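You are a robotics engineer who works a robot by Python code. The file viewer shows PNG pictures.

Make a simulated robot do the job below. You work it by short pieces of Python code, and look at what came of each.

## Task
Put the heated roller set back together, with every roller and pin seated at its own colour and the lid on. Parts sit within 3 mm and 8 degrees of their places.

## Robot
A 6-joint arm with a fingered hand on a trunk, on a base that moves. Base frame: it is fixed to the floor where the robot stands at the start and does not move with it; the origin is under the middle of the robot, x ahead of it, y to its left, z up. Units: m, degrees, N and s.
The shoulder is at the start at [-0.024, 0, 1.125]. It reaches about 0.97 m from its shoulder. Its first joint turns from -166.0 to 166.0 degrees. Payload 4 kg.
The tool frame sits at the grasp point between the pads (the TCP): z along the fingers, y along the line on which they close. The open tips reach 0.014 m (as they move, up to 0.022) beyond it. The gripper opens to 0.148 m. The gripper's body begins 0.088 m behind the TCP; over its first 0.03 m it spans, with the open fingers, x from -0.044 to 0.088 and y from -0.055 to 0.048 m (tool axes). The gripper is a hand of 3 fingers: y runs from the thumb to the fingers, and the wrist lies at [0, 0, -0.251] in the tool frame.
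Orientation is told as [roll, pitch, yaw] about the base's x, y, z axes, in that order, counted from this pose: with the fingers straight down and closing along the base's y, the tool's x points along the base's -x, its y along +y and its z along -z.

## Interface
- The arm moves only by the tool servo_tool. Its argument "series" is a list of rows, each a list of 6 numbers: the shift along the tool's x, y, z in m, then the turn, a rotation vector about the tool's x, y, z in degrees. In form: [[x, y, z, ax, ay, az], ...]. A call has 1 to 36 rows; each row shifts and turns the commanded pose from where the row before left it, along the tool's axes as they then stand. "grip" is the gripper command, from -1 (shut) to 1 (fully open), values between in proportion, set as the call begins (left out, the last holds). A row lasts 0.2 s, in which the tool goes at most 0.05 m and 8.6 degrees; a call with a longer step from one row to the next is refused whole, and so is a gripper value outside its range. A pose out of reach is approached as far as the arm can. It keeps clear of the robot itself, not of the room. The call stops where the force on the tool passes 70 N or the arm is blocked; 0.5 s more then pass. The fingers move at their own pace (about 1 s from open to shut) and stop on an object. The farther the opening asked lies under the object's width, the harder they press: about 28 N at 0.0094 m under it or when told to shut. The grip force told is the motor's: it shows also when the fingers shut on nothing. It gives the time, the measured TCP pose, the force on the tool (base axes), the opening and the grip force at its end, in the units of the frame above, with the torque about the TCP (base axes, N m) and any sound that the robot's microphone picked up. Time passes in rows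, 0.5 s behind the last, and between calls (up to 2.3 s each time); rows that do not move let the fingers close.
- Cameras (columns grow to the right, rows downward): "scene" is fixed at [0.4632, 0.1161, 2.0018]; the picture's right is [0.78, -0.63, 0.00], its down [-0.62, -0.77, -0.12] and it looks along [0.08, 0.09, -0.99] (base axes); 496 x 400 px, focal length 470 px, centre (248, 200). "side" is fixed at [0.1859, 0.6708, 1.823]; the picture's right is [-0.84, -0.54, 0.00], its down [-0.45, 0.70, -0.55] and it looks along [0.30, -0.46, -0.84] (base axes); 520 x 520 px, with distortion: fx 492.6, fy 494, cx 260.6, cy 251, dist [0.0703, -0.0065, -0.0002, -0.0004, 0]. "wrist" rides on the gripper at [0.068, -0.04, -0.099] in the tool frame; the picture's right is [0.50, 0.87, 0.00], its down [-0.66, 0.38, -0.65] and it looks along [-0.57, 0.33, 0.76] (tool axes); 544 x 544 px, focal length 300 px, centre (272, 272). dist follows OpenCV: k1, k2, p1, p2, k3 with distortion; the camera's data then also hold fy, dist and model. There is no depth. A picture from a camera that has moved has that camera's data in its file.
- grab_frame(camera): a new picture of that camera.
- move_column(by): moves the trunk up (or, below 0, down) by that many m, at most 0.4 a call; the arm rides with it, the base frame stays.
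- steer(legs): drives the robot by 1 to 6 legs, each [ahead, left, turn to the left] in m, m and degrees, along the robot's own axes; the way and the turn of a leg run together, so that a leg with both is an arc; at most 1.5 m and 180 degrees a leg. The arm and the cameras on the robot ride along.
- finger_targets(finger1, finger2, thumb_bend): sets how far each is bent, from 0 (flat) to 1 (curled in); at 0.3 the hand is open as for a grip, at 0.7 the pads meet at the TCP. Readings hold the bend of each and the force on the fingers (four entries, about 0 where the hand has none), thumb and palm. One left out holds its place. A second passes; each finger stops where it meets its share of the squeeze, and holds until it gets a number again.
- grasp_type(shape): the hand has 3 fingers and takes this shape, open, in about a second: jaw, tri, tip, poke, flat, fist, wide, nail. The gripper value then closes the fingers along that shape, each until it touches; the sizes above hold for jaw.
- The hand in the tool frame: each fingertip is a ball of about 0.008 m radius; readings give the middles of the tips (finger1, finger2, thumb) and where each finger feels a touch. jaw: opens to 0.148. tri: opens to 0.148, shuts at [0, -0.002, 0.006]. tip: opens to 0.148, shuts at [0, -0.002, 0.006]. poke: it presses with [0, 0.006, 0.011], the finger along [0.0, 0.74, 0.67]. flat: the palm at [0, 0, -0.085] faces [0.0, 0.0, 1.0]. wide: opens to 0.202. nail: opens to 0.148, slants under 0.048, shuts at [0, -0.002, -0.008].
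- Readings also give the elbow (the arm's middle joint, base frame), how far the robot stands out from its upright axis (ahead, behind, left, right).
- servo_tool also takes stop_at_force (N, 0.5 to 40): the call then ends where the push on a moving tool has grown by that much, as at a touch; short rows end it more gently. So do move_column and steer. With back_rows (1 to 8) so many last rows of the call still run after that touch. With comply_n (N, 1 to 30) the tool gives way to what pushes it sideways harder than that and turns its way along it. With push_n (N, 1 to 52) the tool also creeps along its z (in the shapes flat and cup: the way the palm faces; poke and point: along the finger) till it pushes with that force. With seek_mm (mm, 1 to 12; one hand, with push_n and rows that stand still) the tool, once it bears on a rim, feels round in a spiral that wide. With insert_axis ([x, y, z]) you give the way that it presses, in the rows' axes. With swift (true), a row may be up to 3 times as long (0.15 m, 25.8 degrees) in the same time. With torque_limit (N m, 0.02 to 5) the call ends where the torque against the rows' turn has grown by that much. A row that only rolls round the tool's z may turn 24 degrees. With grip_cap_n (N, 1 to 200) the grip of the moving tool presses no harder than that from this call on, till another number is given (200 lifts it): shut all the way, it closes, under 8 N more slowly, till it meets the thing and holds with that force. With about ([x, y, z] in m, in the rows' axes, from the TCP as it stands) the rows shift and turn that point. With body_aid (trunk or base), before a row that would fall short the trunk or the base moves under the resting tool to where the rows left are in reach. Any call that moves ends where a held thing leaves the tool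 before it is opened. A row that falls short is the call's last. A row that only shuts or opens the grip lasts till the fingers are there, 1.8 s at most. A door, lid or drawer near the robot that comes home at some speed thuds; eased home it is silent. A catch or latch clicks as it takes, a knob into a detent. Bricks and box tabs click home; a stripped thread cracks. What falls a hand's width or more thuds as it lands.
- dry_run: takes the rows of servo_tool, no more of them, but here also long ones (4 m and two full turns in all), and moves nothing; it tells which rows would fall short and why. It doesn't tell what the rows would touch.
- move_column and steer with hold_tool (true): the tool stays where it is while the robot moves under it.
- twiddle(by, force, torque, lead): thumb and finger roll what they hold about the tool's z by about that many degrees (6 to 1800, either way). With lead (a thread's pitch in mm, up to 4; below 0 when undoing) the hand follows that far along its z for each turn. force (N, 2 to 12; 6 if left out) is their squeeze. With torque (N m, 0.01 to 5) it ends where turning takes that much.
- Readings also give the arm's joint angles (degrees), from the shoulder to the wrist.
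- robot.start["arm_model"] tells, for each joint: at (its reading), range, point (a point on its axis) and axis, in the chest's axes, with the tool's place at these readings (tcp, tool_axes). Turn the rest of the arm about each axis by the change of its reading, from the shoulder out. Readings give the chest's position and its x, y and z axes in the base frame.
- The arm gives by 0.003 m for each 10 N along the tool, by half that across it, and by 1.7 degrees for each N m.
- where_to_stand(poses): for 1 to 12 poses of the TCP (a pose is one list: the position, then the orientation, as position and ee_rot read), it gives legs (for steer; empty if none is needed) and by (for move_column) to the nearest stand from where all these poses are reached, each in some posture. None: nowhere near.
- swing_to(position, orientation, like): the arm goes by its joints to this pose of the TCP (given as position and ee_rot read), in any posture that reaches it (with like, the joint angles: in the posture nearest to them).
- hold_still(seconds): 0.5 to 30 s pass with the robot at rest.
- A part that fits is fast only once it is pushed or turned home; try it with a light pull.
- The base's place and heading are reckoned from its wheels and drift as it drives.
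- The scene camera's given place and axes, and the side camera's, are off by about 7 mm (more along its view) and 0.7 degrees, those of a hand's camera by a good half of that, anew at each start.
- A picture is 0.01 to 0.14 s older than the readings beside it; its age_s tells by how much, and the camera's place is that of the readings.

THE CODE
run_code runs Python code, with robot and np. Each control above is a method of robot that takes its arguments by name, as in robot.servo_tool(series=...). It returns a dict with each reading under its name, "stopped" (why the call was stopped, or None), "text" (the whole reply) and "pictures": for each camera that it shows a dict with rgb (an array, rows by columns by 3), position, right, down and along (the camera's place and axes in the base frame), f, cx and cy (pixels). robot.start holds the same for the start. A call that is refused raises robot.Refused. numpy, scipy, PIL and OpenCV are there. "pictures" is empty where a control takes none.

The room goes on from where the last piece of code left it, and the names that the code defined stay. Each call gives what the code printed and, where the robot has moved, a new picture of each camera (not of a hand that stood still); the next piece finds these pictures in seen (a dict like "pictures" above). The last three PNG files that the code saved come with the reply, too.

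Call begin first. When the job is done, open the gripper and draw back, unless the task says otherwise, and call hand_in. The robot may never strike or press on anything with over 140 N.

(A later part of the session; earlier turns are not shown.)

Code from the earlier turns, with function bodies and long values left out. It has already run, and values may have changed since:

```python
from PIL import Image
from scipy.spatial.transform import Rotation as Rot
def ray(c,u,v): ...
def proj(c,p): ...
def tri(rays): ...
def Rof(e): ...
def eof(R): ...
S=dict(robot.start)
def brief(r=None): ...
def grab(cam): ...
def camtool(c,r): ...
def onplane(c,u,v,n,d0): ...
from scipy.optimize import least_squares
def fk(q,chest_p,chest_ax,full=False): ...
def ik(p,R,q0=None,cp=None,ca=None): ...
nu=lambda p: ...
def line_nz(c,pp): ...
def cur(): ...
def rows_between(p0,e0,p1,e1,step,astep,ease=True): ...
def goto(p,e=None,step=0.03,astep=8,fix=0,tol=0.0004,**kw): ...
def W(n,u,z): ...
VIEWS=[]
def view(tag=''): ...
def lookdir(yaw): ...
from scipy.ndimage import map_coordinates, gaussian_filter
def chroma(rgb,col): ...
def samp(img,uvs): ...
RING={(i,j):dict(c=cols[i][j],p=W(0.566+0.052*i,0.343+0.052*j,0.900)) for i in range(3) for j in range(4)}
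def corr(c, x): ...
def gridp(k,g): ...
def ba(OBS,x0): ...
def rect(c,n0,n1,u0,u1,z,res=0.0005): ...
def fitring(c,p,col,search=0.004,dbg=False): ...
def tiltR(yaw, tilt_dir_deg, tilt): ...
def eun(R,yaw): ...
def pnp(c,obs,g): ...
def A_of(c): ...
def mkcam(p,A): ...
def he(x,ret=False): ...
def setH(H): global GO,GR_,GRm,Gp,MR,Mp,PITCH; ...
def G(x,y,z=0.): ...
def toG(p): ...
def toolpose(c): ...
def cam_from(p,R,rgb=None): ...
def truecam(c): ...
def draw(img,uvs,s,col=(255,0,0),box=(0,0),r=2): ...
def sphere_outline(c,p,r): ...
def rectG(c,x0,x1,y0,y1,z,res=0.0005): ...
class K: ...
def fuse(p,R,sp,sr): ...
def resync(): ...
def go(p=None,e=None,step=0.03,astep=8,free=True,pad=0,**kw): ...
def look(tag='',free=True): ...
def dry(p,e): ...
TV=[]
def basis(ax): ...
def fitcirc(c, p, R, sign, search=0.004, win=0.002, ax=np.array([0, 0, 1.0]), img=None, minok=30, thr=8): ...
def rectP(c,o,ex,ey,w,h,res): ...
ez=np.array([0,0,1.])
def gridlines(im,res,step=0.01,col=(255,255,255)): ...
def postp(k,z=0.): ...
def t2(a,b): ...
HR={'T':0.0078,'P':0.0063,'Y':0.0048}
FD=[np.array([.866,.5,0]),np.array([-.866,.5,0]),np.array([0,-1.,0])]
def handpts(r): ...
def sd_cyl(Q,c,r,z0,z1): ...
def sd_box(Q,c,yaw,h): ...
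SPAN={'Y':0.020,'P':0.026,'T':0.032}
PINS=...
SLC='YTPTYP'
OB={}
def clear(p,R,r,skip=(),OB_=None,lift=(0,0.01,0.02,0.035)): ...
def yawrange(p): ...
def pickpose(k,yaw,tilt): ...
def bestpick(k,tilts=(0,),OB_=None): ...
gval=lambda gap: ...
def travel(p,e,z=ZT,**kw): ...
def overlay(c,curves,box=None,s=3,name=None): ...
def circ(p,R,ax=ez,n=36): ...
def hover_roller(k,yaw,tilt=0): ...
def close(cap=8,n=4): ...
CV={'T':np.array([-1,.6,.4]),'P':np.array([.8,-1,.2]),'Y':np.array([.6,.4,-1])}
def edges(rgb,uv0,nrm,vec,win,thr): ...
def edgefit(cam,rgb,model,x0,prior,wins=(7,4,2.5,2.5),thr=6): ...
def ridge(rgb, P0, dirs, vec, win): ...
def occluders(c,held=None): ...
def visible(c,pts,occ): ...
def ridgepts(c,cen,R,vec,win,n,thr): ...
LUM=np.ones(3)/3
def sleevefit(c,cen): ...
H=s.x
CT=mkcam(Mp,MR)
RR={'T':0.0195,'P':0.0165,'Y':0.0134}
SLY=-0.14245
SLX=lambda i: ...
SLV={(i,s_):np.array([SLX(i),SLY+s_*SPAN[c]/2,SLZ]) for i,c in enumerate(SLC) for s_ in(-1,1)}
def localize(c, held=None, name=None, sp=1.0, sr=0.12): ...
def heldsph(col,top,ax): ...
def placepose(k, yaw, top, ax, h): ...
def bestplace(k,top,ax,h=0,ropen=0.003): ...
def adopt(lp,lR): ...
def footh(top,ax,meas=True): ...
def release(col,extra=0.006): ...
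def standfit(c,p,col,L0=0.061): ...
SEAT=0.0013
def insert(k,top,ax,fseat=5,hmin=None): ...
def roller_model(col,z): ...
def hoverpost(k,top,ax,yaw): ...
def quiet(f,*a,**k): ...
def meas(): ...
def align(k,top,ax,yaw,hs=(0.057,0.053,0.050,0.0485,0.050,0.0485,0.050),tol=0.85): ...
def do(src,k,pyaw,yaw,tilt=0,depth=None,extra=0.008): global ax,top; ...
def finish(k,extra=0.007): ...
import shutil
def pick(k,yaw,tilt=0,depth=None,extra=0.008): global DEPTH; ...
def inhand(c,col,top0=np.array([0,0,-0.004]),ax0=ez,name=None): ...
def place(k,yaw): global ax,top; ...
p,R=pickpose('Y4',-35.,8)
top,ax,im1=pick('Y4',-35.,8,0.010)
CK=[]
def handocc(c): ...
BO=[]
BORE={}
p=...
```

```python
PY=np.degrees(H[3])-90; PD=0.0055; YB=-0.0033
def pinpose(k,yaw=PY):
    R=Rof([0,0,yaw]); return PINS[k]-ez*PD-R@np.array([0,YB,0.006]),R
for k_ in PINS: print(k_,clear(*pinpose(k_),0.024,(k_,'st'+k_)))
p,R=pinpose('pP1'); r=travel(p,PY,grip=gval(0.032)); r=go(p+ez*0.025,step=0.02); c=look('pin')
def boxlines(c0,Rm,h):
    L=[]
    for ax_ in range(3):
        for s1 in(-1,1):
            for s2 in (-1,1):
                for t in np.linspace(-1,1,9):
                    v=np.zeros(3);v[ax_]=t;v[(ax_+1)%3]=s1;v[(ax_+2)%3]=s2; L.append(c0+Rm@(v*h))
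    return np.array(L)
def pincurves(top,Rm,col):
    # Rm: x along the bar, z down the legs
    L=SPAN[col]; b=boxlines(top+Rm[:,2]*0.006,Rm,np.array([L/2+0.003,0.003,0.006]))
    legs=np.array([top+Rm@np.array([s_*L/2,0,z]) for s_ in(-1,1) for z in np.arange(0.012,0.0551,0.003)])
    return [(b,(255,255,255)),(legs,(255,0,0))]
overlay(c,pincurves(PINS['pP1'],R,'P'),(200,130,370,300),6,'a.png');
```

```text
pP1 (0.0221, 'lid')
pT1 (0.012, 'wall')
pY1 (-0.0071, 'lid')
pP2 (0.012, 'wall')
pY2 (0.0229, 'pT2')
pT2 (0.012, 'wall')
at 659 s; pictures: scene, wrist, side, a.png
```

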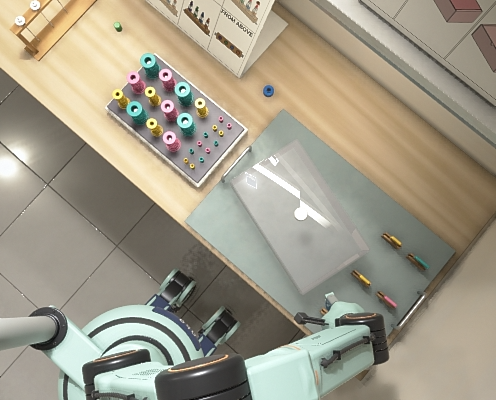

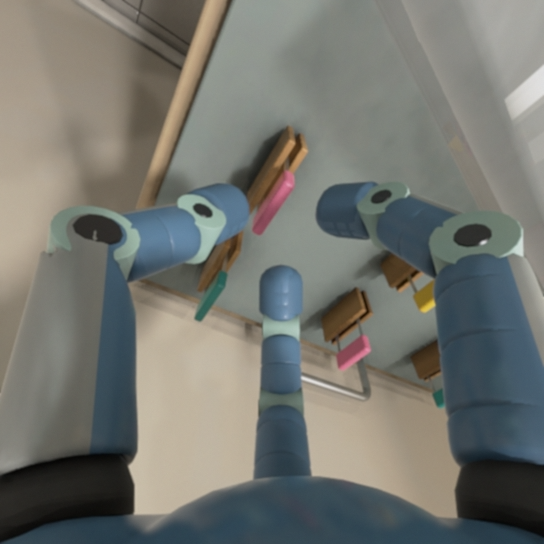

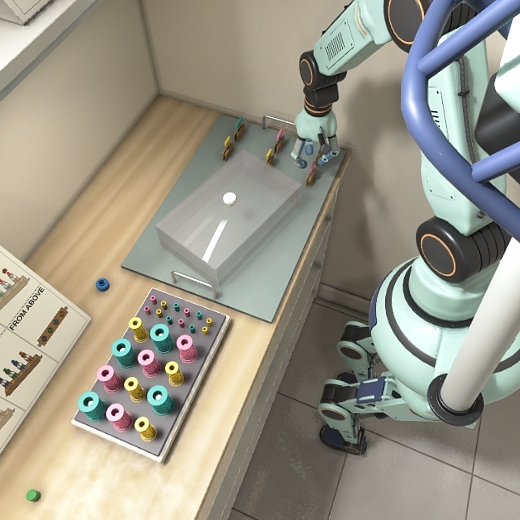

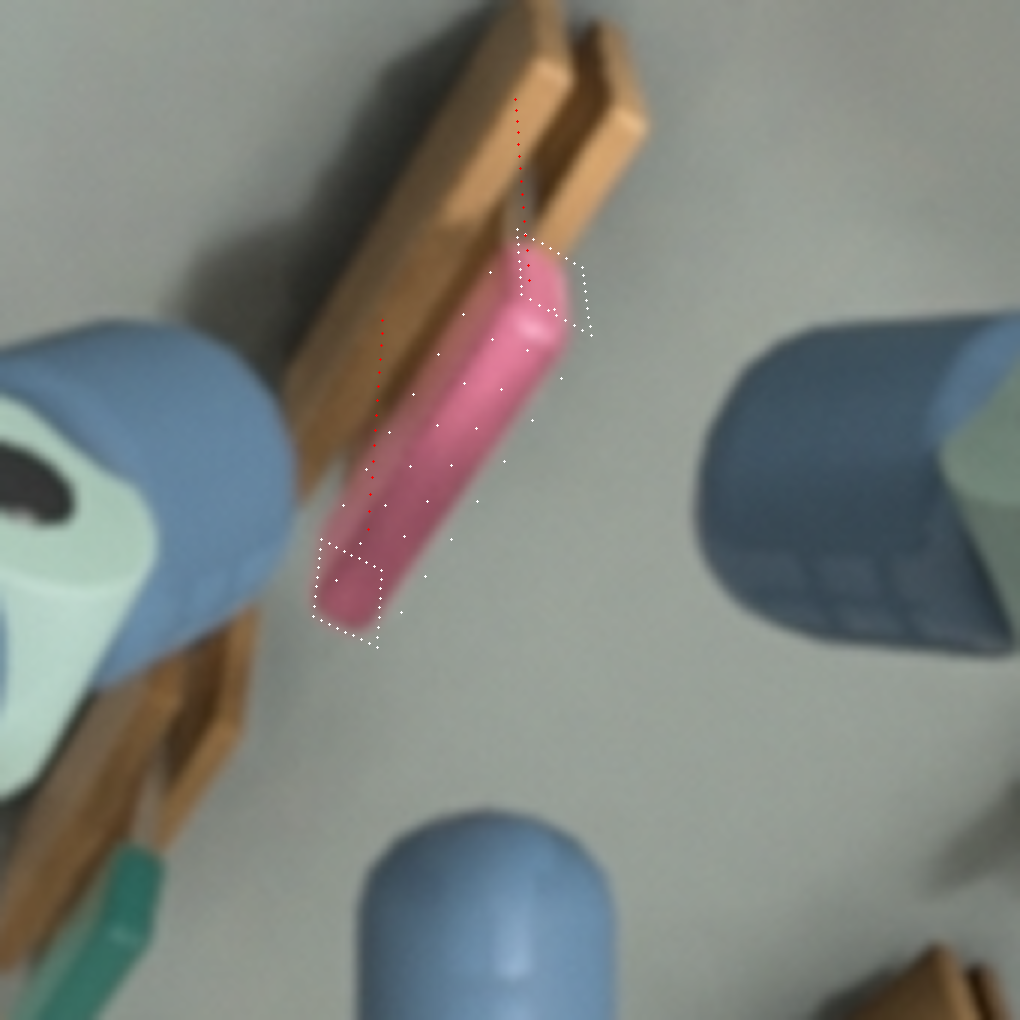

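```python
from scipy.spatial import ConvexHull
CORN=np.array([[a,b,c_] for a in(-1,1) for b in(-1,1) for c_ in(-1,1)],float)
def barcorners(top,Rm,col,dims):
    ex,T,Hh,rc=dims; h=np.array([SPAN[col]/2+ex-rc,T/2-rc,Hh/2-rc]); return top+(CORN*h+np.array([0,0,Hh/2]))@Rm.T
def hull_samples(cam,C,spacing=2.0):
    U=proj(cam,C); hv=ConvexHull(U).vertices; out=[]; ns=[]
    for a,b in zip(hv,np.roll(hv,-1)):
        d=U[b]-U[a]; L=np.linalg.norm(d); n=np.array([d[1],-d[0]])/L; ns.append(n)
        m=max(1,int(L/spacing))
        for t in (np.arange(m)+0.5)/m: out.append((a,b,t,n))
    for i,a in enumerate(hv):
        a0=np.arctan2(*ns[i-1][::-1]); a1=np.arctan2(*ns[i][::-1]); da=(a1-a0)%(2*np.pi); m=int(da/0.45)
        for t in (np.arange(m)+0.5)/max(m,1): out.append((a,a,0,np.array([np.cos(a0+t*da),np.sin(a0+t*da)])))
    return np.array([o[0] for o in out]),np.array([o[1] for o in out]),np.array([o[2] for o in out],float),np.array([o[3] for o in out])
def sil3d(cam,C,rc,smp):
    a,b,t,n=smp; Pm=C[a]*(1-t[:,None])+C[b]*t[:,None]; u=proj(cam,Pm); f=cam['f']
    N=n[:,:1]*cam['right']+n[:,1:]*cam['down']-(((u-[cam['cx'],cam['cy']])*n).sum(1)/f)[:,None]*cam['along']; N/=np.linalg.norm(N,axis=1)[:,None]
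    return Pm+rc*N
def bar_obs(cam,rgb,C,rc,col,win,occ=None,thr=5):
    smp=hull_samples(cam,C); A=sil3d(cam,C,rc,smp); ua=proj(cam,A)
    t,ok=edges(rgb,ua,smp[3],np.tile(CV[col],(len(A),1)),win,thr)
    if occ is not None: ok&=visible(cam,A,occ)
    return smp,ua+t[:,None]*smp[3],ok
def bar_res(cam,C,rc,o):
    smp,tgt,ok=o; return ((proj(cam,sil3d(cam,C,rc,smp))-tgt)*smp[3]).sum(1)[ok]
CV['P']=np.array([.55,-1,.45])
Rpin=Rof([0,0,PY]); cams=[cam_from(TV[i]['tp'],TV[i]['tR'],TV[i]['rgb']) for i in (2,9,10,8)]+[c]
x=np.r_[np.zeros(6),3,6,12,1.5,np.zeros(3*len(cams))]
def Cof(x,i): return barcorners(PINS['pP1']+(x[:3]+x[10+3*i:13+3*i])/1000,Rpin@Rot.from_rotvec(x[3:6]/57.3).as_matrix(),'P',x[6:10]/1000)
for win in (4,3,2.5,2.5):
    O=[bar_obs(cm_,cm_['rgb'],Cof(x,i),x[9]/1000,'P',win) for i,cm_ in enumerate(cams)]
    s=least_squares(lambda x:np.concatenate([bar_res(cm_,Cof(x,i),x[9]/1000,O[i]) for i,cm_ in enumerate(cams)]+[np.tile(x[10:]*0.4,4),np.tile(x[3:6]*0.3,2)]),x,loss='soft_l1',f_scale=0.4); x=s.x
print(x[:10].round(2),x[10:].reshape(-1,3).round(1),np.median(np.abs(s.fun)))
t=[]
for i,cm_ in enumerate(cams):
    u=proj(cm_,PINS['pP1']-ez*0.01)[0].astype(int); t.append(overlay(cm_,[(sil3d(cm_,Cof(x,i),x[9]/1000,O[i][0]),(255,255,255))],(u[0]-35,u[1]-45,u[0]+35,u[1]+45),5))
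Image.fromarray(np.hstack(t)).save('a.png')
```

```text
[-0.71 -0.31  1.19 -1.83  0.39  0.48  2.94  6.02 14.55  2.45] [[ 0.2  0.1  0.2]
 [-0.   0.7 -0.2]
 [ 0.   0.6 -0.1]
 [-0.1 -1.3  0.8]
 [-0.1 -0.3 -0.6]] 0.09084900159716286
at 659 s; pictures: a.png
```

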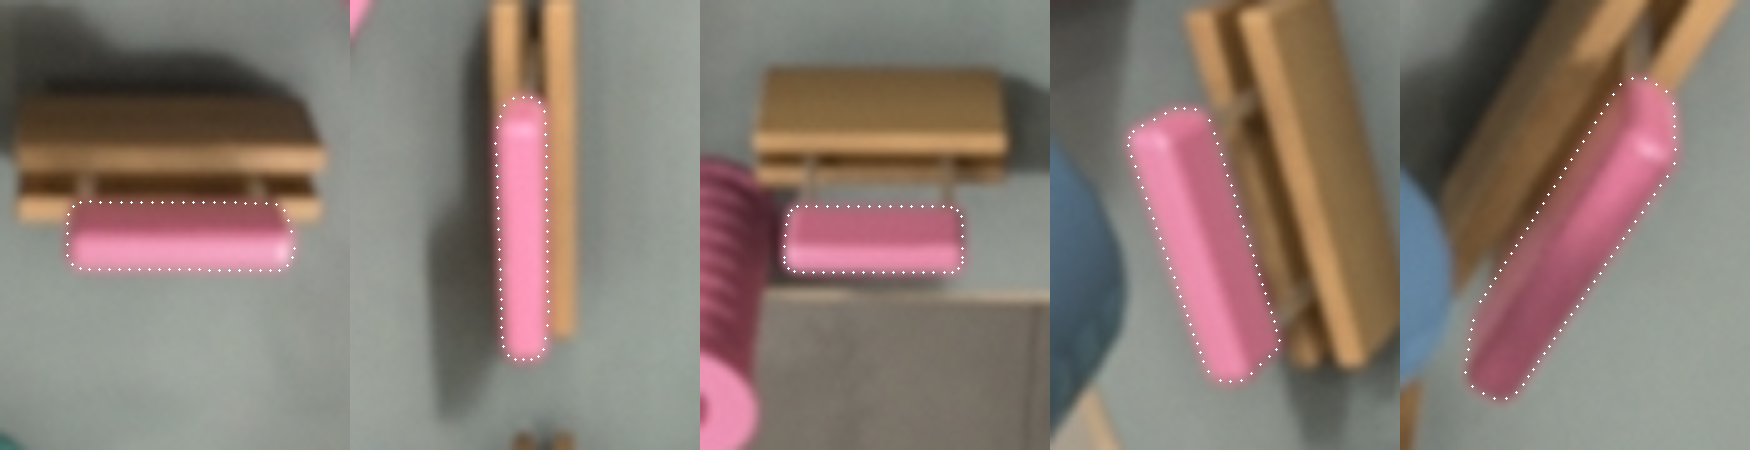

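```python
DIMS=np.array([2.95,6.0,14.3,2.3])/1000; PD=0.0065
for k_ in PINS: PINS[k_][2]=0.919
def standpin(c,k,Rm,occ=None):
    col=k[1]; x=np.zeros(5)
    Cf=lambda x:barcorners(PINS[k]+np.array([x[0],x[1],0])/1000,Rm@Rot.from_rotvec(x[2:5]/57.3).as_matrix(),col,DIMS)
    for win in (7,4,2.5,2.5):
        o=bar_obs(c,c['rgb'],Cf(x),DIMS[3],col,win,occ)
        s=least_squares(lambda x:np.r_[bar_res(c,Cf(x),DIMS[3],o),np.tile(x[2:5]*[0.2,0.6,0.3],3)],x,loss='soft_l1',f_scale=0.4); x=s.x
    print(' pin',k,x.round(2),'n',o[2].sum(),'/',len(o[2]),'res',np.median(np.abs(s.fun[:-9])).round(2))
    assert o[2].sum()>20 and np.median(np.abs(s.fun[:-9]))<0.4
    Rn=Rm@Rot.from_rotvec(x[2:5]/57.3).as_matrix()
    return PINS[k]+np.array([x[0],x[1],0])/1000,Rn
k='pP1'; PINS[k],Rn=standpin(c,k,Rpin)
p,R=pinpose(k); go([p[0],p[1],K.p[2]-0.004],free=False); r=go(p,step=0.004,stop_at_force=4,free=False); brief()
c0=look('pre'); q,Rn=standpin(c0,k,Rpin); print('tool',R.T@(q-K.p))
r=close(8); print(r['text'])
c1=look('grip')
r=go(K.p+ez*0.035,step=0.004,free=False,stop_at_force=6); brief(); c2=look('lift')
Image.fromarray(np.hstack([overlay(c_,[],(210,130,350,310),4) for c_ in (c0,c1,c2)])).save('a.png')
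```

```text
pin pP1 [-1.11 -0.43 -2.5   0.1   0.61] n 74 / 74 res 0.1
t 661.6 p [0.5358, -0.1047, 0.9183] e [-0.2, 0.0, -79.1] F [0.4, -0.4, -0.6] T [-0.01, -0.01, -0.03] gap 0.0325 gf 0.1 stop None
 pin pP1 [ 0.7   0.88 -1.82  0.04  0.54] n 82 / 82 res 0.08
tool [ 0.00100324 -0.00230613 -0.00033724]
time_s: 663.7
position: [0.5363, -0.1047, 0.9181]
ee_rot: [-0.1, 0.0, -79.1]
wrist_force: [1.5, 0.0, 0.1]
mean force: [0.77, 0.19, 0.23]
torque: [0.03, -0.01, -0.01]
finger_gap: 0.0066
grip_force: 7.6
shape: jaw
bend: [0.7, 0.7, 0.67]
finger forces: [7.1, 6.3, 0.0, 0.0, 7.4, 0.1]
fingertips: [[0.0059, 0.0051, 0.0046], [-0.0071, 0.005, 0.0057], [0.0, -0.0114, 0.0063]]
touch: [[0.0041, 0.0013, 0.0057], [-0.0047, 0.0024, 0.0049], [-0.0004, -0.0066, 0.0051]]
joint angles: [37.3, 21.5, 0.0, 119.8, 8.4, 32.9, -44.5]
elbow: [0.3546, 0.0116, 1.4382]
joints allow a turn about the tool's z of: [210.0, -130.0]
trunk travel left (down, up): [-0.275, 0.042]
robot x, y, heading: [0.1739, 0.0887, 10.7]
stands out: [0.378, 0.278, 0.336, 0.314]
chest position: [0.1265, 0.0769, 1.1298]
chest axes: [[0.9745, 0.1812, -0.1324], [-0.1828, 0.9832, 0.0], [0.1302, 0.0242, 0.9912]]
stops so far: 1
t 666.6 p [0.5376, -0.1034, 0.9522] e [-0.2, 0.0, -79.1] F [-1.1, -1.1, 0.4] T [-0.02, 0.0, -0.03] gap 0.0059 gf 8.0 stop None
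at 667 s; pictures: scene, wrist, side, a.png
```

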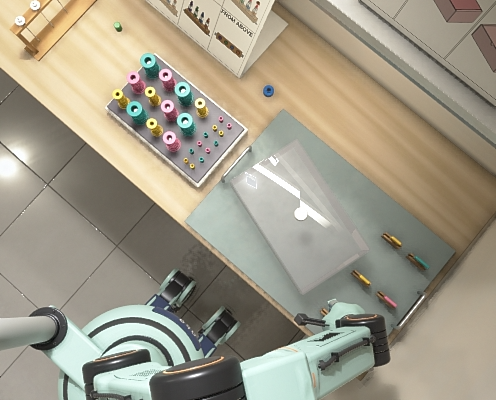

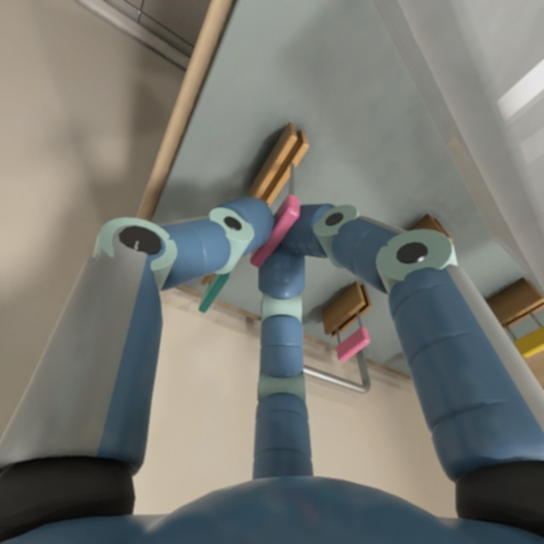

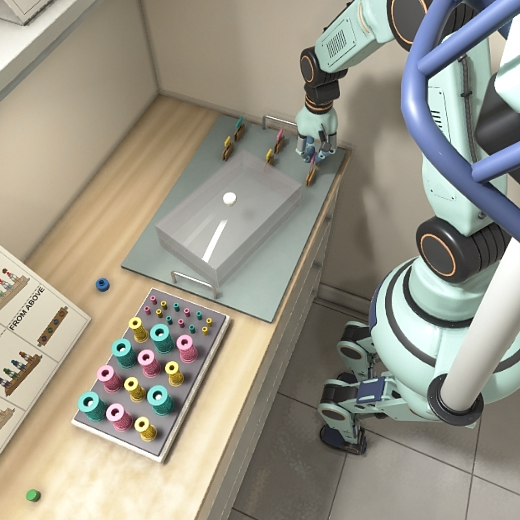

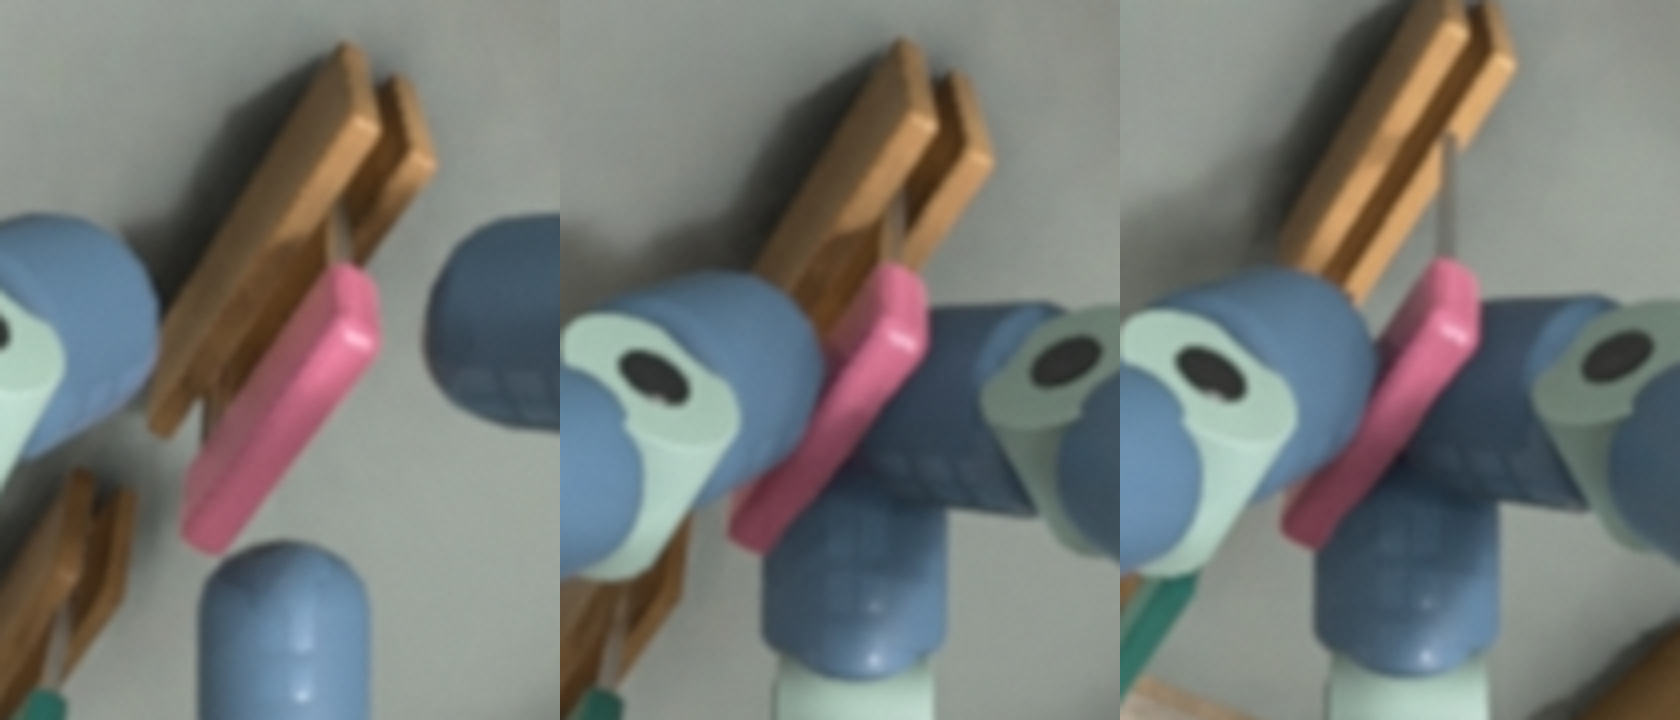

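```python
del OB['pP1']
r=travel(G(-0.13,-0.13),PY,z=1.04); r=go(G(-0.13,-0.13,0.11),step=0.02); c3=look('pinbg')
r=go(G(SLX(5)+0.003,SLY,0.11),step=0.015); c4=look('pinhov')
r=go(G(SLX(5)+0.003,SLY,0.09),step=0.01); c5=look('pinhov')
Image.fromarray(np.hstack([overlay(c_,[],(235,130,335,290),5) for c_ in (c3,c4,c5)])).save('a.png'); print(S['fingertips'],S['touch'])
```

```text
big innovation [ 2.2  2.7 -2.4]
[[0.0057, 0.0041, 0.0052], [-0.008, 0.004, 0.0051], [0.0, -0.0132, 0.0059]] [[0.0044, 0.0005, 0.0054], [-0.0059, -0.0013, 0.0053], [0.0004, -0.0075, 0.0056]]
at 679 s; pictures: scene, wrist, side, a.png
```

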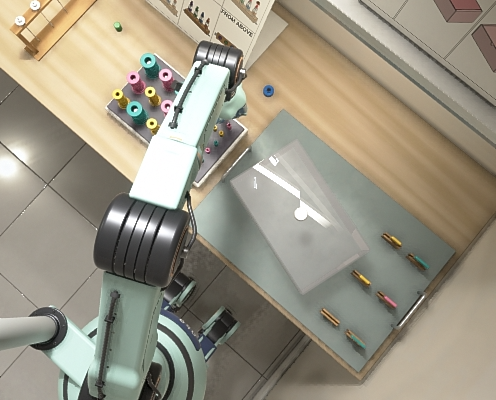

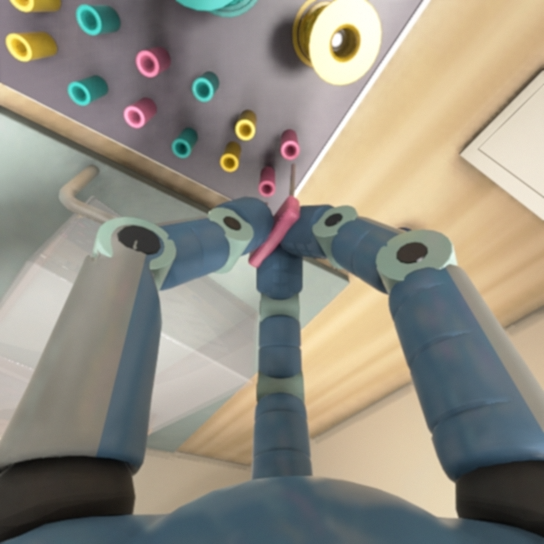

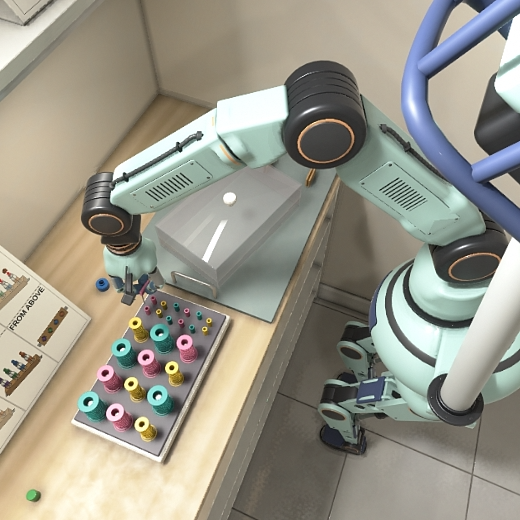

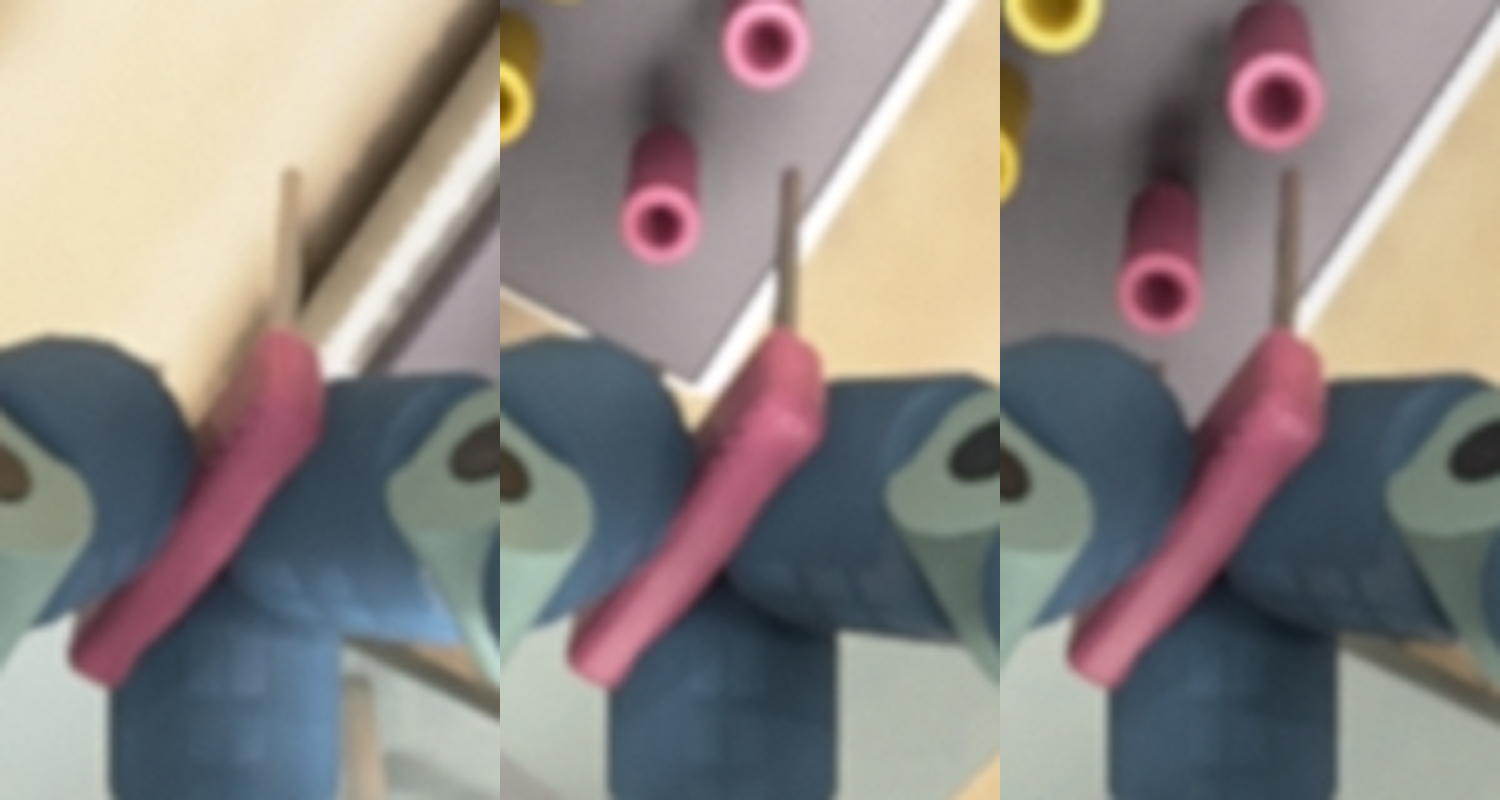

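```python
LL=0.056; LR=0.0012
def rgbsamp(rgb,U):
    sh=U.shape[:-1];U=U.reshape(-1,2)
    return np.stack([map_coordinates(rgb[...,k].astype(float),[U[:,1]-.5,U[:,0]-.5],order=1,mode='nearest') for k in range(3)],-1).reshape(*sh,3)
def legpts(top,Rm,col,s_,zs): return top+np.array([[s_*SPAN[col]/2,0,z] for z in zs])@Rm.T
LZ=np.arange(0.024,0.052,0.0015)
def leg_obs(cam,rgb,top,Rm,col,s_,win,LLv):
    A=legpts(top,Rm,col,s_,LZ); u=proj(cam,A); d=u[-1]-u[0]; d/=np.linalg.norm(d); n=np.array([d[1],-d[0]])
    ts=np.arange(-win-5,win+5.01,0.25); v=rgbsamp(rgb,u[:,None]+ts[None,:,None]*n); v=gaussian_filter(v,(0,2,0),mode='nearest')
    k=17; L,Cn,Rr=v[:,:-2*k],v[:,k:-k],v[:,2*k:]; tt=ts[k:-k]
    a,b=Cn-L,Cn-Rr; sc_=np.sqrt(np.clip((a*b).sum(-1),0,None))-0.3*np.linalg.norm(L-Rr,axis=-1)
    i=sc_.argmax(1);pk=sc_.max(1); ok=(pk>9)&(i>0)&(i<len(tt)-1); t=np.zeros(len(u))
    for j in range(len(u)):
        seg=v[j,i[j]:i[j]+2*k+1]; bg=seg[0]+(seg[-1]-seg[0])*np.linspace(0,1,len(seg))[:,None]; e=np.linalg.norm(seg-bg,axis=1); w=np.clip(e-0.3*e.max(),0,None)
        t[j]=(w*ts[i[j]:i[j]+2*k+1]).sum()/(w.sum()+1e-9); ok[j]&=np.linalg.norm(seg[0]-seg[-1])<1.0*e.max()
    return u+t[:,None]*n,n,ok
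def tip_obs(cam,rgb,top,Rm,col,s_,LLv,win=7):
    u=proj(cam,legpts(top,Rm,col,s_,[LLv-0.01,LLv-LR])); d=u[1]-u[0]; d/=np.linalg.norm(d); n=np.array([d[1],-d[0]])
    rp=LR*cam['f']/((legpts(top,Rm,col,s_,[LLv])[0]-cam['position'])@cam['along'])
    ts=np.arange(-win-4,win+4.01,0.25); base=u[1]+(ts[:,None]+rp)*d
    cen=rgbsamp(rgb,base[:,None]+np.array([-0.5,0,0.5])[None,:,None]*n).mean(1); sd=rgbsamp(rgb,base[:,None]+np.array([-4.5,4.5])[None,:,None]*n).mean(1)
    df=cen-sd; ref=df[:12].mean(0); g=df@ref/(ref@ref); g=gaussian_filter(g,1.5,mode='nearest')
    best=max(range(10,len(ts)-10),key=lambda i:np.clip(g[i-10:i],0,1.5).mean()-np.abs(g[i:i+10]).mean()-0.004*abs(ts[i]))
    hi=g[max(0,best-16):best-7].mean(); lo=g[best+7:best+14].mean(); mid=(hi+lo)/2
    j=[i for i in range(best-7,best+7) if g[i]>=mid>g[i+1]]
    if not j or np.linalg.norm(ref)<8 or hi-lo<0.4: return None
    j=j[0]; t=ts[j]+0.25*(g[j]-mid)/(g[j]-g[j+1]); return u[1]+t*d,d,round(hi-lo,2)
def handocc_tool(shrink=0.0):
    Q=[];Rr=[]
    for d,tp in zip(FD,S['fingertips']):
        r=np.array(tp)[:2]@d[:2]
        for t in np.linspace(0,1,5): Q.append(d*(r+0.002+0.0145*t)+ez*(0.006-0.018*t));Rr.append(0.0092)
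    return np.array(Q),np.array(Rr)
def pinhand(c,col,x0,z0,usetip=True,freeL=False,pitch_sd=1.5,show=True):
    # x: top xyz (mm), rotvec (deg), leg length (mm)
    x=np.array(x0,float); rgb=c['rgb']; occ=handocc_tool()
    pose=lambda x:(x[:3]/1000,Rot.from_rotvec(x[3:6]/57.3).as_matrix()); tipo=None
    for it,win in enumerate((6,4,2.5,2,2)):
        tp,Rm=pose(x); o=bar_obs(CT,rgb,barcorners(tp,Rm,col,DIMS),DIMS[3],col,win)
        A=sil3d(CT,barcorners(tp,Rm,col,DIMS),DIMS[3],o[0]); th=(occ[0][10:],occ[1][10:]+0.0008); o=(o[0],o[1],o[2]&visible(CT,A,th)&visible(CT,A,(occ[0][:10],occ[1][:10]-0.0008)))
        lo=leg_obs(CT,rgb,tp,Rm,col,1,win+(4 if it==0 else 0),x[6]/1000)
        if usetip and it>=2: tipo=tip_obs(CT,rgb,tp,Rm,col,1,x[6]/1000)
        def f(x):
            tp,Rm=pose(x); r=[bar_res(CT,barcorners(tp,Rm,col,DIMS),DIMS[3],o),((proj(CT,legpts(tp,Rm,col,1,LZ))-lo[0])@lo[1])[lo[2]]]
            if tipo is not None: r.append(np.tile((proj(CT,legpts(tp,Rm,col,1,[x[6]/1000-LR]))[0]-tipo[0])@tipo[1]*0.7,8))
            r.append(np.tile([(x[2]-z0)/0.7*0.2,(x[4]-x0[4])/pitch_sd*0.2,(x[3]-x0[3])/4*0.2,(x[5]-x0[5])/3*0.2,(x[6]-LL*1000)*(0.01 if freeL else 3)],6))
            return np.concatenate(r)
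        s=least_squares(f,x,loss='soft_l1',f_scale=0.35); x=s.x
    tp,Rm=pose(x); tips=np.array([legpts(tp,Rm,col,s_,[x[6]/1000])[0] for s_ in(1,-1)])
    print(' pin x',x.round(2),'tips',(tips*1000).round(2).tolist(),'nbar',o[2].sum(),'nleg',lo[2].sum(),'tip',None if tipo is None else tipo[2],'res',np.median(np.abs(s.fun[:-30])).round(2))
    cc=dict(CT,rgb=rgb); A=sil3d(CT,barcorners(tp,Rm,col,DIMS),DIMS[3],o[0])
    im=overlay(cc,[(A[o[2]],(255,255,255)),(legpts(tp,Rm,col,1,LZ),(0,255,0)),(np.array([legpts(tp,Rm,col,s_,[x[6]/1000-LR])[0] for s_ in(1,-1)]),(255,0,0))],(235,130,335,290),5)
    return x,dict(im=im,nleg=lo[2].sum(),tip=tipo is not None)
x0=[1,-3,-0.3,0,0,0,56]
t=[]
for c_ in (c2,c3,c4,c5):
    pinhand(c_,'P',x0,-0.3,freeL=True,pitch_sd=0.1); x,inf=pinhand(c_,'P',x0,-0.3); t.append(inf['im'])
Image.fromarray(np.hstack(t)).save('a.png')
```

```text
pin x [ 0.16 -4.15  0.43 -2.4  -0.03  1.45 43.61] tips [[13.11, -1.99, 44.0], [-12.88, -2.65, 44.01]] nbar 59 nleg 12 tip 1.53 res 0.14
 pin x [ 0.64 -4.24  0.85 -5.44 -5.17  1.95 56.  ] tips [[8.45, 1.47, 57.51], [-17.43, 0.48, 55.21]] nbar 58 nleg 19 tip 1.58 res 0.09
 pin x [ 0.03 -4.88  0.01 -9.94  0.02  1.18 38.57] tips [[12.98, 2.05, 37.97], [-13.02, 1.52, 38.03]] nbar 52 nleg 16 tip 0.86 res 0.34
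 pin x [  0.12  -4.51   1.33 -11.82  -5.92   2.37  55.99] tips [[7.07, 7.48, 57.12], [-18.77, 6.14, 54.57]] nbar 53 nleg 18 tip 0.87 res 0.51
 pin x [-0.53 -4.22  0.7  -4.15 -0.02  2.53 58.3 ] tips [[12.34, 0.57, 58.83], [-13.63, -0.58, 58.86]] nbar 59 nleg 19 tip 0.63 res 0.25
 pin x [-0.4  -4.33  0.37 -3.73  0.62  2.46 56.01] tips [[13.12, -0.12, 56.09], [-12.85, -1.23, 56.41]] nbar 59 nleg 19 tip 0.64 res 0.25
 pin x [-0.39 -4.32  0.49 -4.   -0.02  2.47 57.55] tips [[12.49, 0.26, 57.88], [-13.48, -0.86, 57.91]] nbar 58 nleg 19 tip 0.82 res 0.18
 pin x [-0.33 -4.36  0.31 -3.72  0.46  2.39 56.  ] tips [[13.03, -0.18, 56.07], [-12.95, -1.26, 56.31]] nbar 58 nleg 19 tip 0.82 res 0.19
at 679 s; pictures: a.png
```

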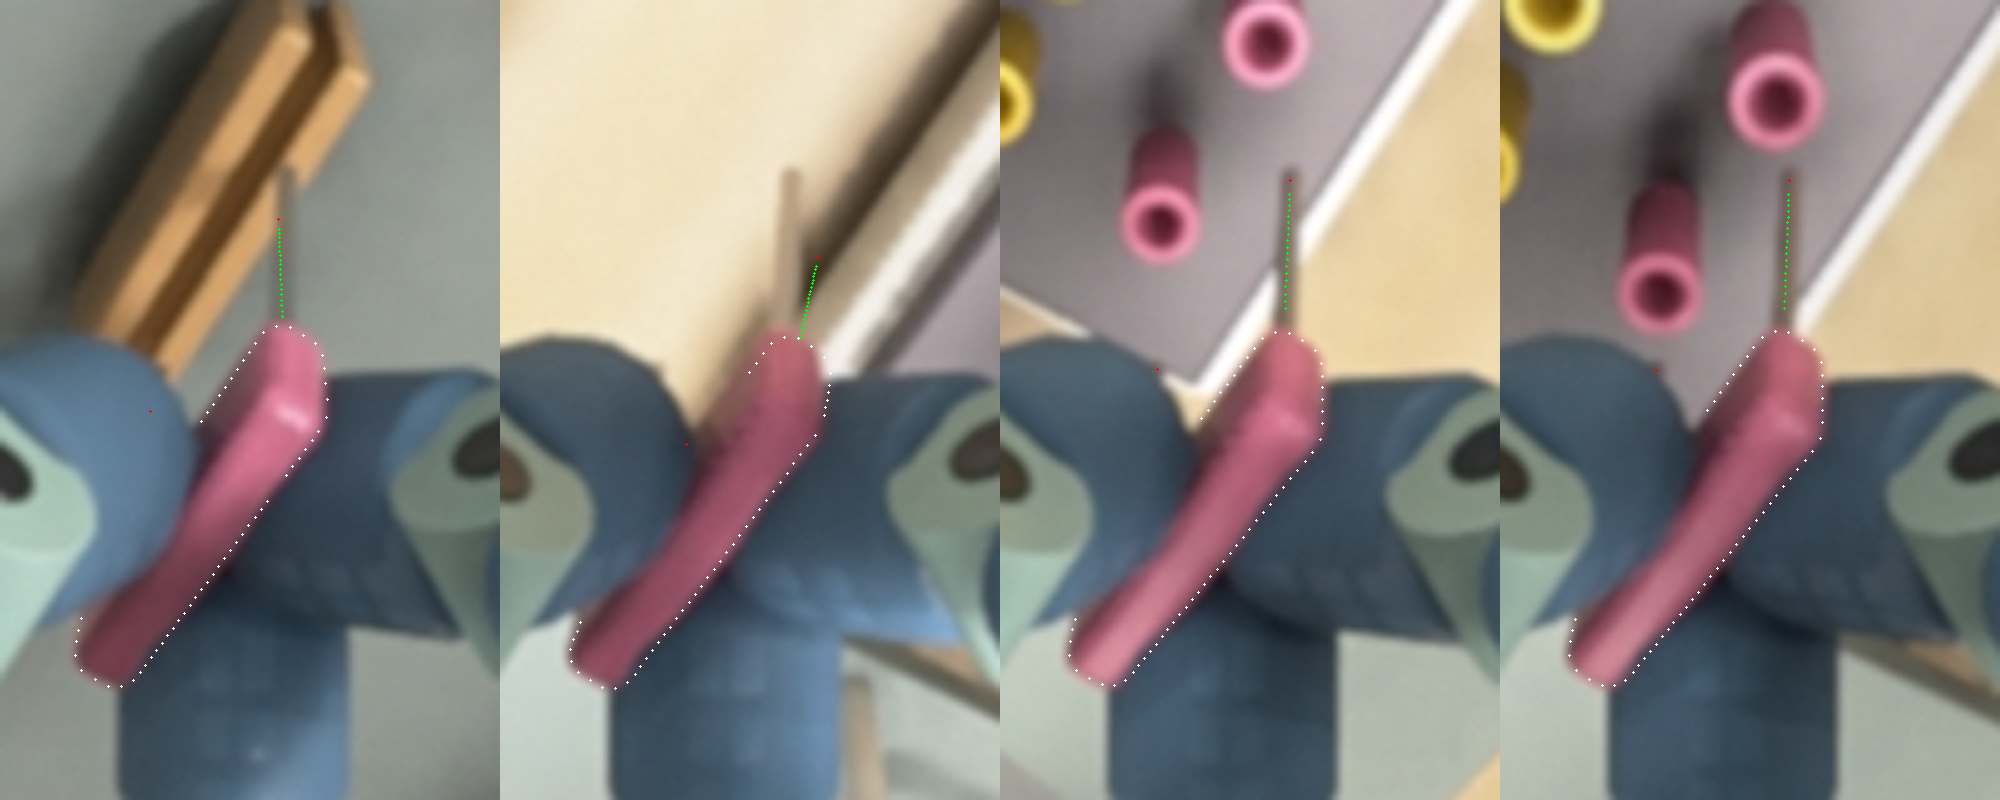

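```python
LL=0.0563
def localize(c,held=None,name=None,sp=1.0,sr=0.12):
    x=np.zeros(6); occ=occluders(c,held); cache={}
    def cam(x):
        R=Rot.from_rotvec(x[3:]/1000).as_matrix()@c['tR']; p=c['tp']+x[:3]/1000; cc=cam_from(p,R,c['rgb']); cc.update(cache); return cc,p,R
    nh=54+(len(held) if held is not None else 0); hocc=(occ[0][:nh],occ[1][:nh])
    for it,(win,win2) in enumerate([(0.005,0.0034),(0.004,0.003),(0.004,0.0028),(0.004,0.0028)]):
        cc=cam(x)[0]; A_=[];U_=[];N_=[]
        feats=[(postp(k),RR[v['c']],CV[v['c']],win,48,6,0.6) for k,v in RING.items() if 'r%d%d'%k not in OB]+[(G(*g),0.00428 if SLC[k[0]]=='T' else 0.00415,LUM,win2,16,6,9) for k,g in SLV.items()]
        for cen,R,vec,w,n,thr,asy in feats:
            if (cen-cc['position'])@cc['along']<0.05: continue
            A,dirs,B,ok,asym=ridgepts(cc,cen,R,vec,w,n,thr); ok&=asym<asy
            ok&=visible(c,A,occ)&visible(c,A+dirs*0.002,occ)&visible(c,A-dirs*0.002,occ)
            if ok.sum()<6: continue
            ua=proj(cc,A[ok]); tg=proj(cc,A[ok]+np.cross(ez,dirs[ok])*0.0002)-ua; tg/=np.linalg.norm(tg,axis=1)[:,None]
            A_.append(A[ok]);U_.append(proj(cc,B[ok]));N_.append(np.stack([tg[:,1],-tg[:,0]],-1))
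        nb=0
        for k,p in BORE.items():
            col=RING[k]['c']
            if (p-cc['position'])@cc['along']<0.04 or np.linalg.norm(p-cc['position'])>0.22 or not visible(c,circ(p,HR[col]+0.002,n=8),hocc).all(): continue
            u=proj(cc,circ(p,HR[col]+0.002,n=8))
            if u.min()<2 or u.max()>542: continue
            f=fitcirc(cc,p,HR[col],1,search=0.003 if it==0 else 0,minok=50)
            if f and f[3]<0.15:
                nb+=1; u=proj(cc,f[0]); A_.append(np.tile(p,(8,1)));U_.append(np.tile(u,(8,1)));N_.append(np.tile(np.eye(2),(4,1)))
        cache={k:v for k,v in cc.items() if k.startswith('lin')}
        if not A_: print('no features'); return c['tp'],c['tR'],0
        A_,U_,N_=map(np.vstack,(A_,U_,N_))
        f=lambda x:np.r_[((proj(cam(x)[0],A_)-U_)*N_).sum(1),np.tile(np.r_[0.25*x[:3]/sp,0.25*x[3:]/(sr*17.45)],5)]
        s=least_squares(f,x,loss='soft_l1',f_scale=0.3); x=s.x
    cc,p,R=cam(x)
    print(' loc d',x[:3].round(2),'rot',(x[3:]/17.45).round(2),'n',len(A_),'bores',nb,'res',np.median(np.abs(s.fun[:-30])).round(2))
    if name: overlay(cc,[(A_,(255,255,255))],(0,0,544,300),3,name)
    return p,R,len(A_)
def pinpose_t(x): return x[:3]/1000,Rot.from_rotvec(x[3:6]/57.3).as_matrix()
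def pinheld(x,col):
    tp,Rm=pinpose_t(x); L=SPAN[col]/2
    return [(tp+Rm@np.array([a,0,0.007]),0.008) for a in np.linspace(-L,L,6)]+[(tp+Rm@np.array([s_*L,0,z]),0.002) for s_ in(1,-1) for z in np.arange(0.014,0.0565,0.003)]
def pintarget(i,x,h,R=None,yaw=PY):
    tp,Rm=pinpose_t(x)
    if R is None: R=Rof([0,0,yaw])@Rm.T
    return G(SLX(i),SLY,h)-R@(tp+Rm[:,2]*LL),R
def tiperr(i,x,p,R):
    tp,Rm=pinpose_t(x); col=SLC[i]; T=[toG(p+R@legpts(tp,Rm,col,s_,[LL])[0]) for s_ in(1,-1)]
    if T[0][1]<T[1][1]: T=T[::-1]
    return np.array([T[0]-[*SLV[i,1][:2],0],T[1]-[*SLV[i,-1][:2],0]])*1000
def pinalign(i,x,z0,hs=(0.036,0.033,0.030,0.028,0.030,0.028,0.030,0.028),yaw=PY):
    col=SLC[i]; gains=[1,0.7,0.5,0.4,0.35,0.35,0.35,0.35]; ims=[]
    for it,h in enumerate(hs):
        c=look('pin'); hh=tiperr(i,x,K.p,Rof(K.e))[0,2]
        if hh>33: x,inf=pinhand(c,col,x,z0); assert inf['nleg']>10; ims.append(inf['im'])
        lp,lR,n=localize(c,pinheld(x,col)); assert n>35
        err=tiperr(i,x,lp,lR); ro=Rot.from_matrix(lR@pinpose_t(x)[1]@Rof([0,0,yaw]).T).as_rotvec(degrees=True); print(' tips',err.round(2).tolist(),'rot',ro.round(2))
        adopt(K.p+gains[it]*(lp-K.p),lR); est=tiperr(i,x,K.p,lR)
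        if it>1 and np.linalg.norm(err[:,:2],axis=1).max()<0.8 and np.linalg.norm(est.mean(0)[:2])<0.4 and np.abs(ro).max()<1.1 and err[0,2]<32: break
        p,R=pintarget(i,x,h,None if (np.abs(ro).max()>0.5 and it<2) or np.abs(ro).max()>1.1 else lR,yaw)
        go(p,eun(R,yaw),step=0.004,free=False)
    else: print('NOT converged')
    cc=cam_from(lp,lR,c['rgb']); tp,Rm=pinpose_t(x)
    ims.append(overlay(cc,[(np.vstack([circ(G(*SLV[i,s_]),0.0042,n=16) for s_ in(1,-1)]),(255,255,255)),(np.vstack([legpts(tp,Rm,col,s_,[0.04,0.045,0.05,LL-LR]) for s_ in (1,-1)])@lR.T+lp,(0,255,0))],(235,130,335,290),5))
    Image.fromarray(np.hstack(ims[-4:])).save('a.png')
    return x
i=5; x=pinalign(i,x,-0.3)
print([(h,clear(*pintarget(i,x,h),0.018,('sl5',))) for h in (0,0.005)])
```

```text
pin x [-0.36 -4.34  0.36 -3.75  0.38  2.48 56.3 ] tips [[12.92, -0.1, 56.44], [-13.05, -1.22, 56.65]] nbar 58 nleg 19 tip 0.78 res 0.19
 loc d [ 0.38 -1.82  0.46] rot [ 0.1   0.14 -0.17] n 171 bores 1 res 0.13
 tips [[2.35, -2.39, 34.25], [1.08, -2.36, 34.03]] rot [ 1.05 -3.4  -2.82]
 pin x [ 0.07 -4.34  0.99 -6.47 -5.58  3.25 56.29] tips [[7.35, 2.63, 57.87], [-18.48, 1.02, 55.44]] nbar 57 nleg 19 tip 0.43 res 0.29
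 loc d [ 0.62  0.06 -0.3 ] rot [0.12 0.15 0.18] n 173 bores 1 res 0.16
 tips [[3.32, -5.35, 34.07], [3.12, -5.22, 36.67]] rot [-5.14 -3.76 -0.3 ]
 pin x [ 1.02 -4.78  0.33 -9.54 -8.02  3.34 56.29] tips [[5.79, 5.19, 57.04], [-19.92, 3.39, 53.55]] nbar 58 nleg 10 tip 1.7 res 0.36
Traceback (most recent call last):
  File "code64", line 64, in <module>
    i=5; x=pinalign(i,x,-0.3)
           ~~~~~~~~^^^^^^^^^^
  File "code64", line 52, in pinalign
    if hh>33: x,inf=pinhand(c,col,x,z0); assert inf['nleg']>10; ims.append(inf['im'])
                                                ^^^^^^^^^^^^^^
AssertionError
at 680 s; pictures: scene, wrist, side
```

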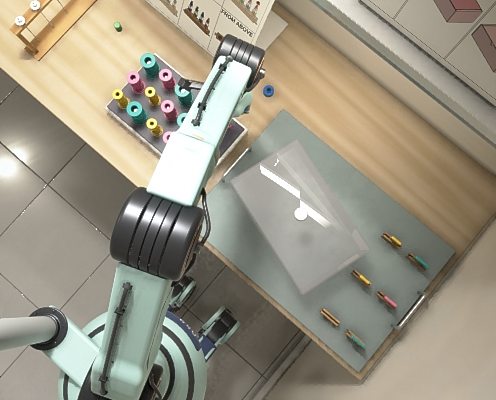

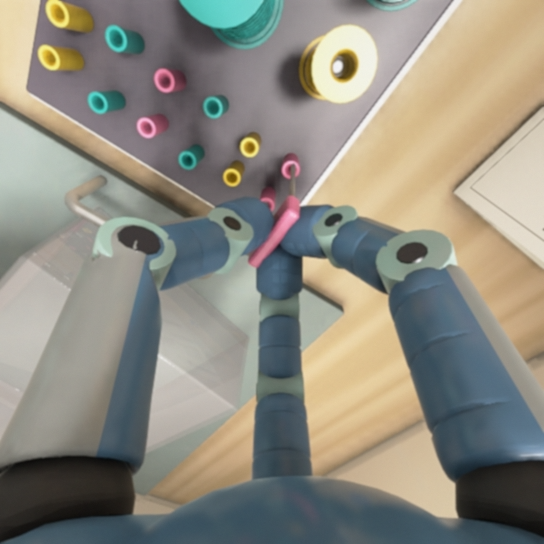

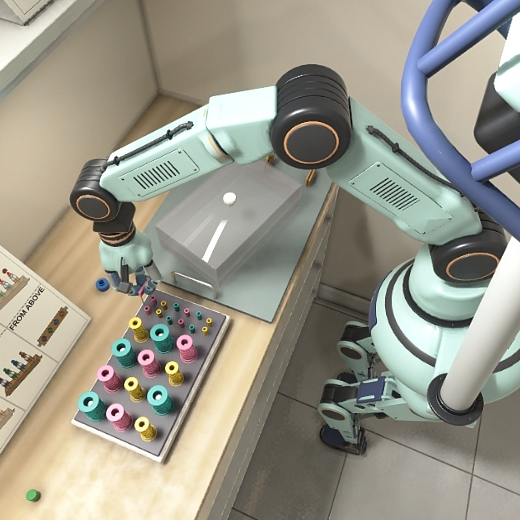

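```python
x=np.array([-0.36,-4.34,0.36,-3.75,0.38,2.48,56.3])
def pinov(c,x,col):
    tp,Rm=pinpose_t(x); Cn=barcorners(tp,Rm,col,DIMS); A=sil3d(CT,Cn,DIMS[3],hull_samples(CT,Cn))
    return overlay(dict(CT,rgb=c['rgb']),[(A,(255,255,255)),(legpts(tp,Rm,col,1,LZ[::3]),(0,255,0)),(np.array([legpts(tp,Rm,col,s_,[LL-LR])[0] for s_ in(1,-1)]),(255,0,0))],(235,130,335,290),5)
Image.fromarray(np.hstack([pinov(v,x,'P') for v in VIEWS[-3:]])).save('a.png'); print(K.e, tiperr(5,x,K.p,Rof(K.e)))
```

```text
[ -6.21622303   5.65981867 -76.4067671 ] [[-3.041114    5.45100766 35.31510657]
 [-2.87554606  5.58673336 32.66710691]]
at 680 s; pictures: a.png
```

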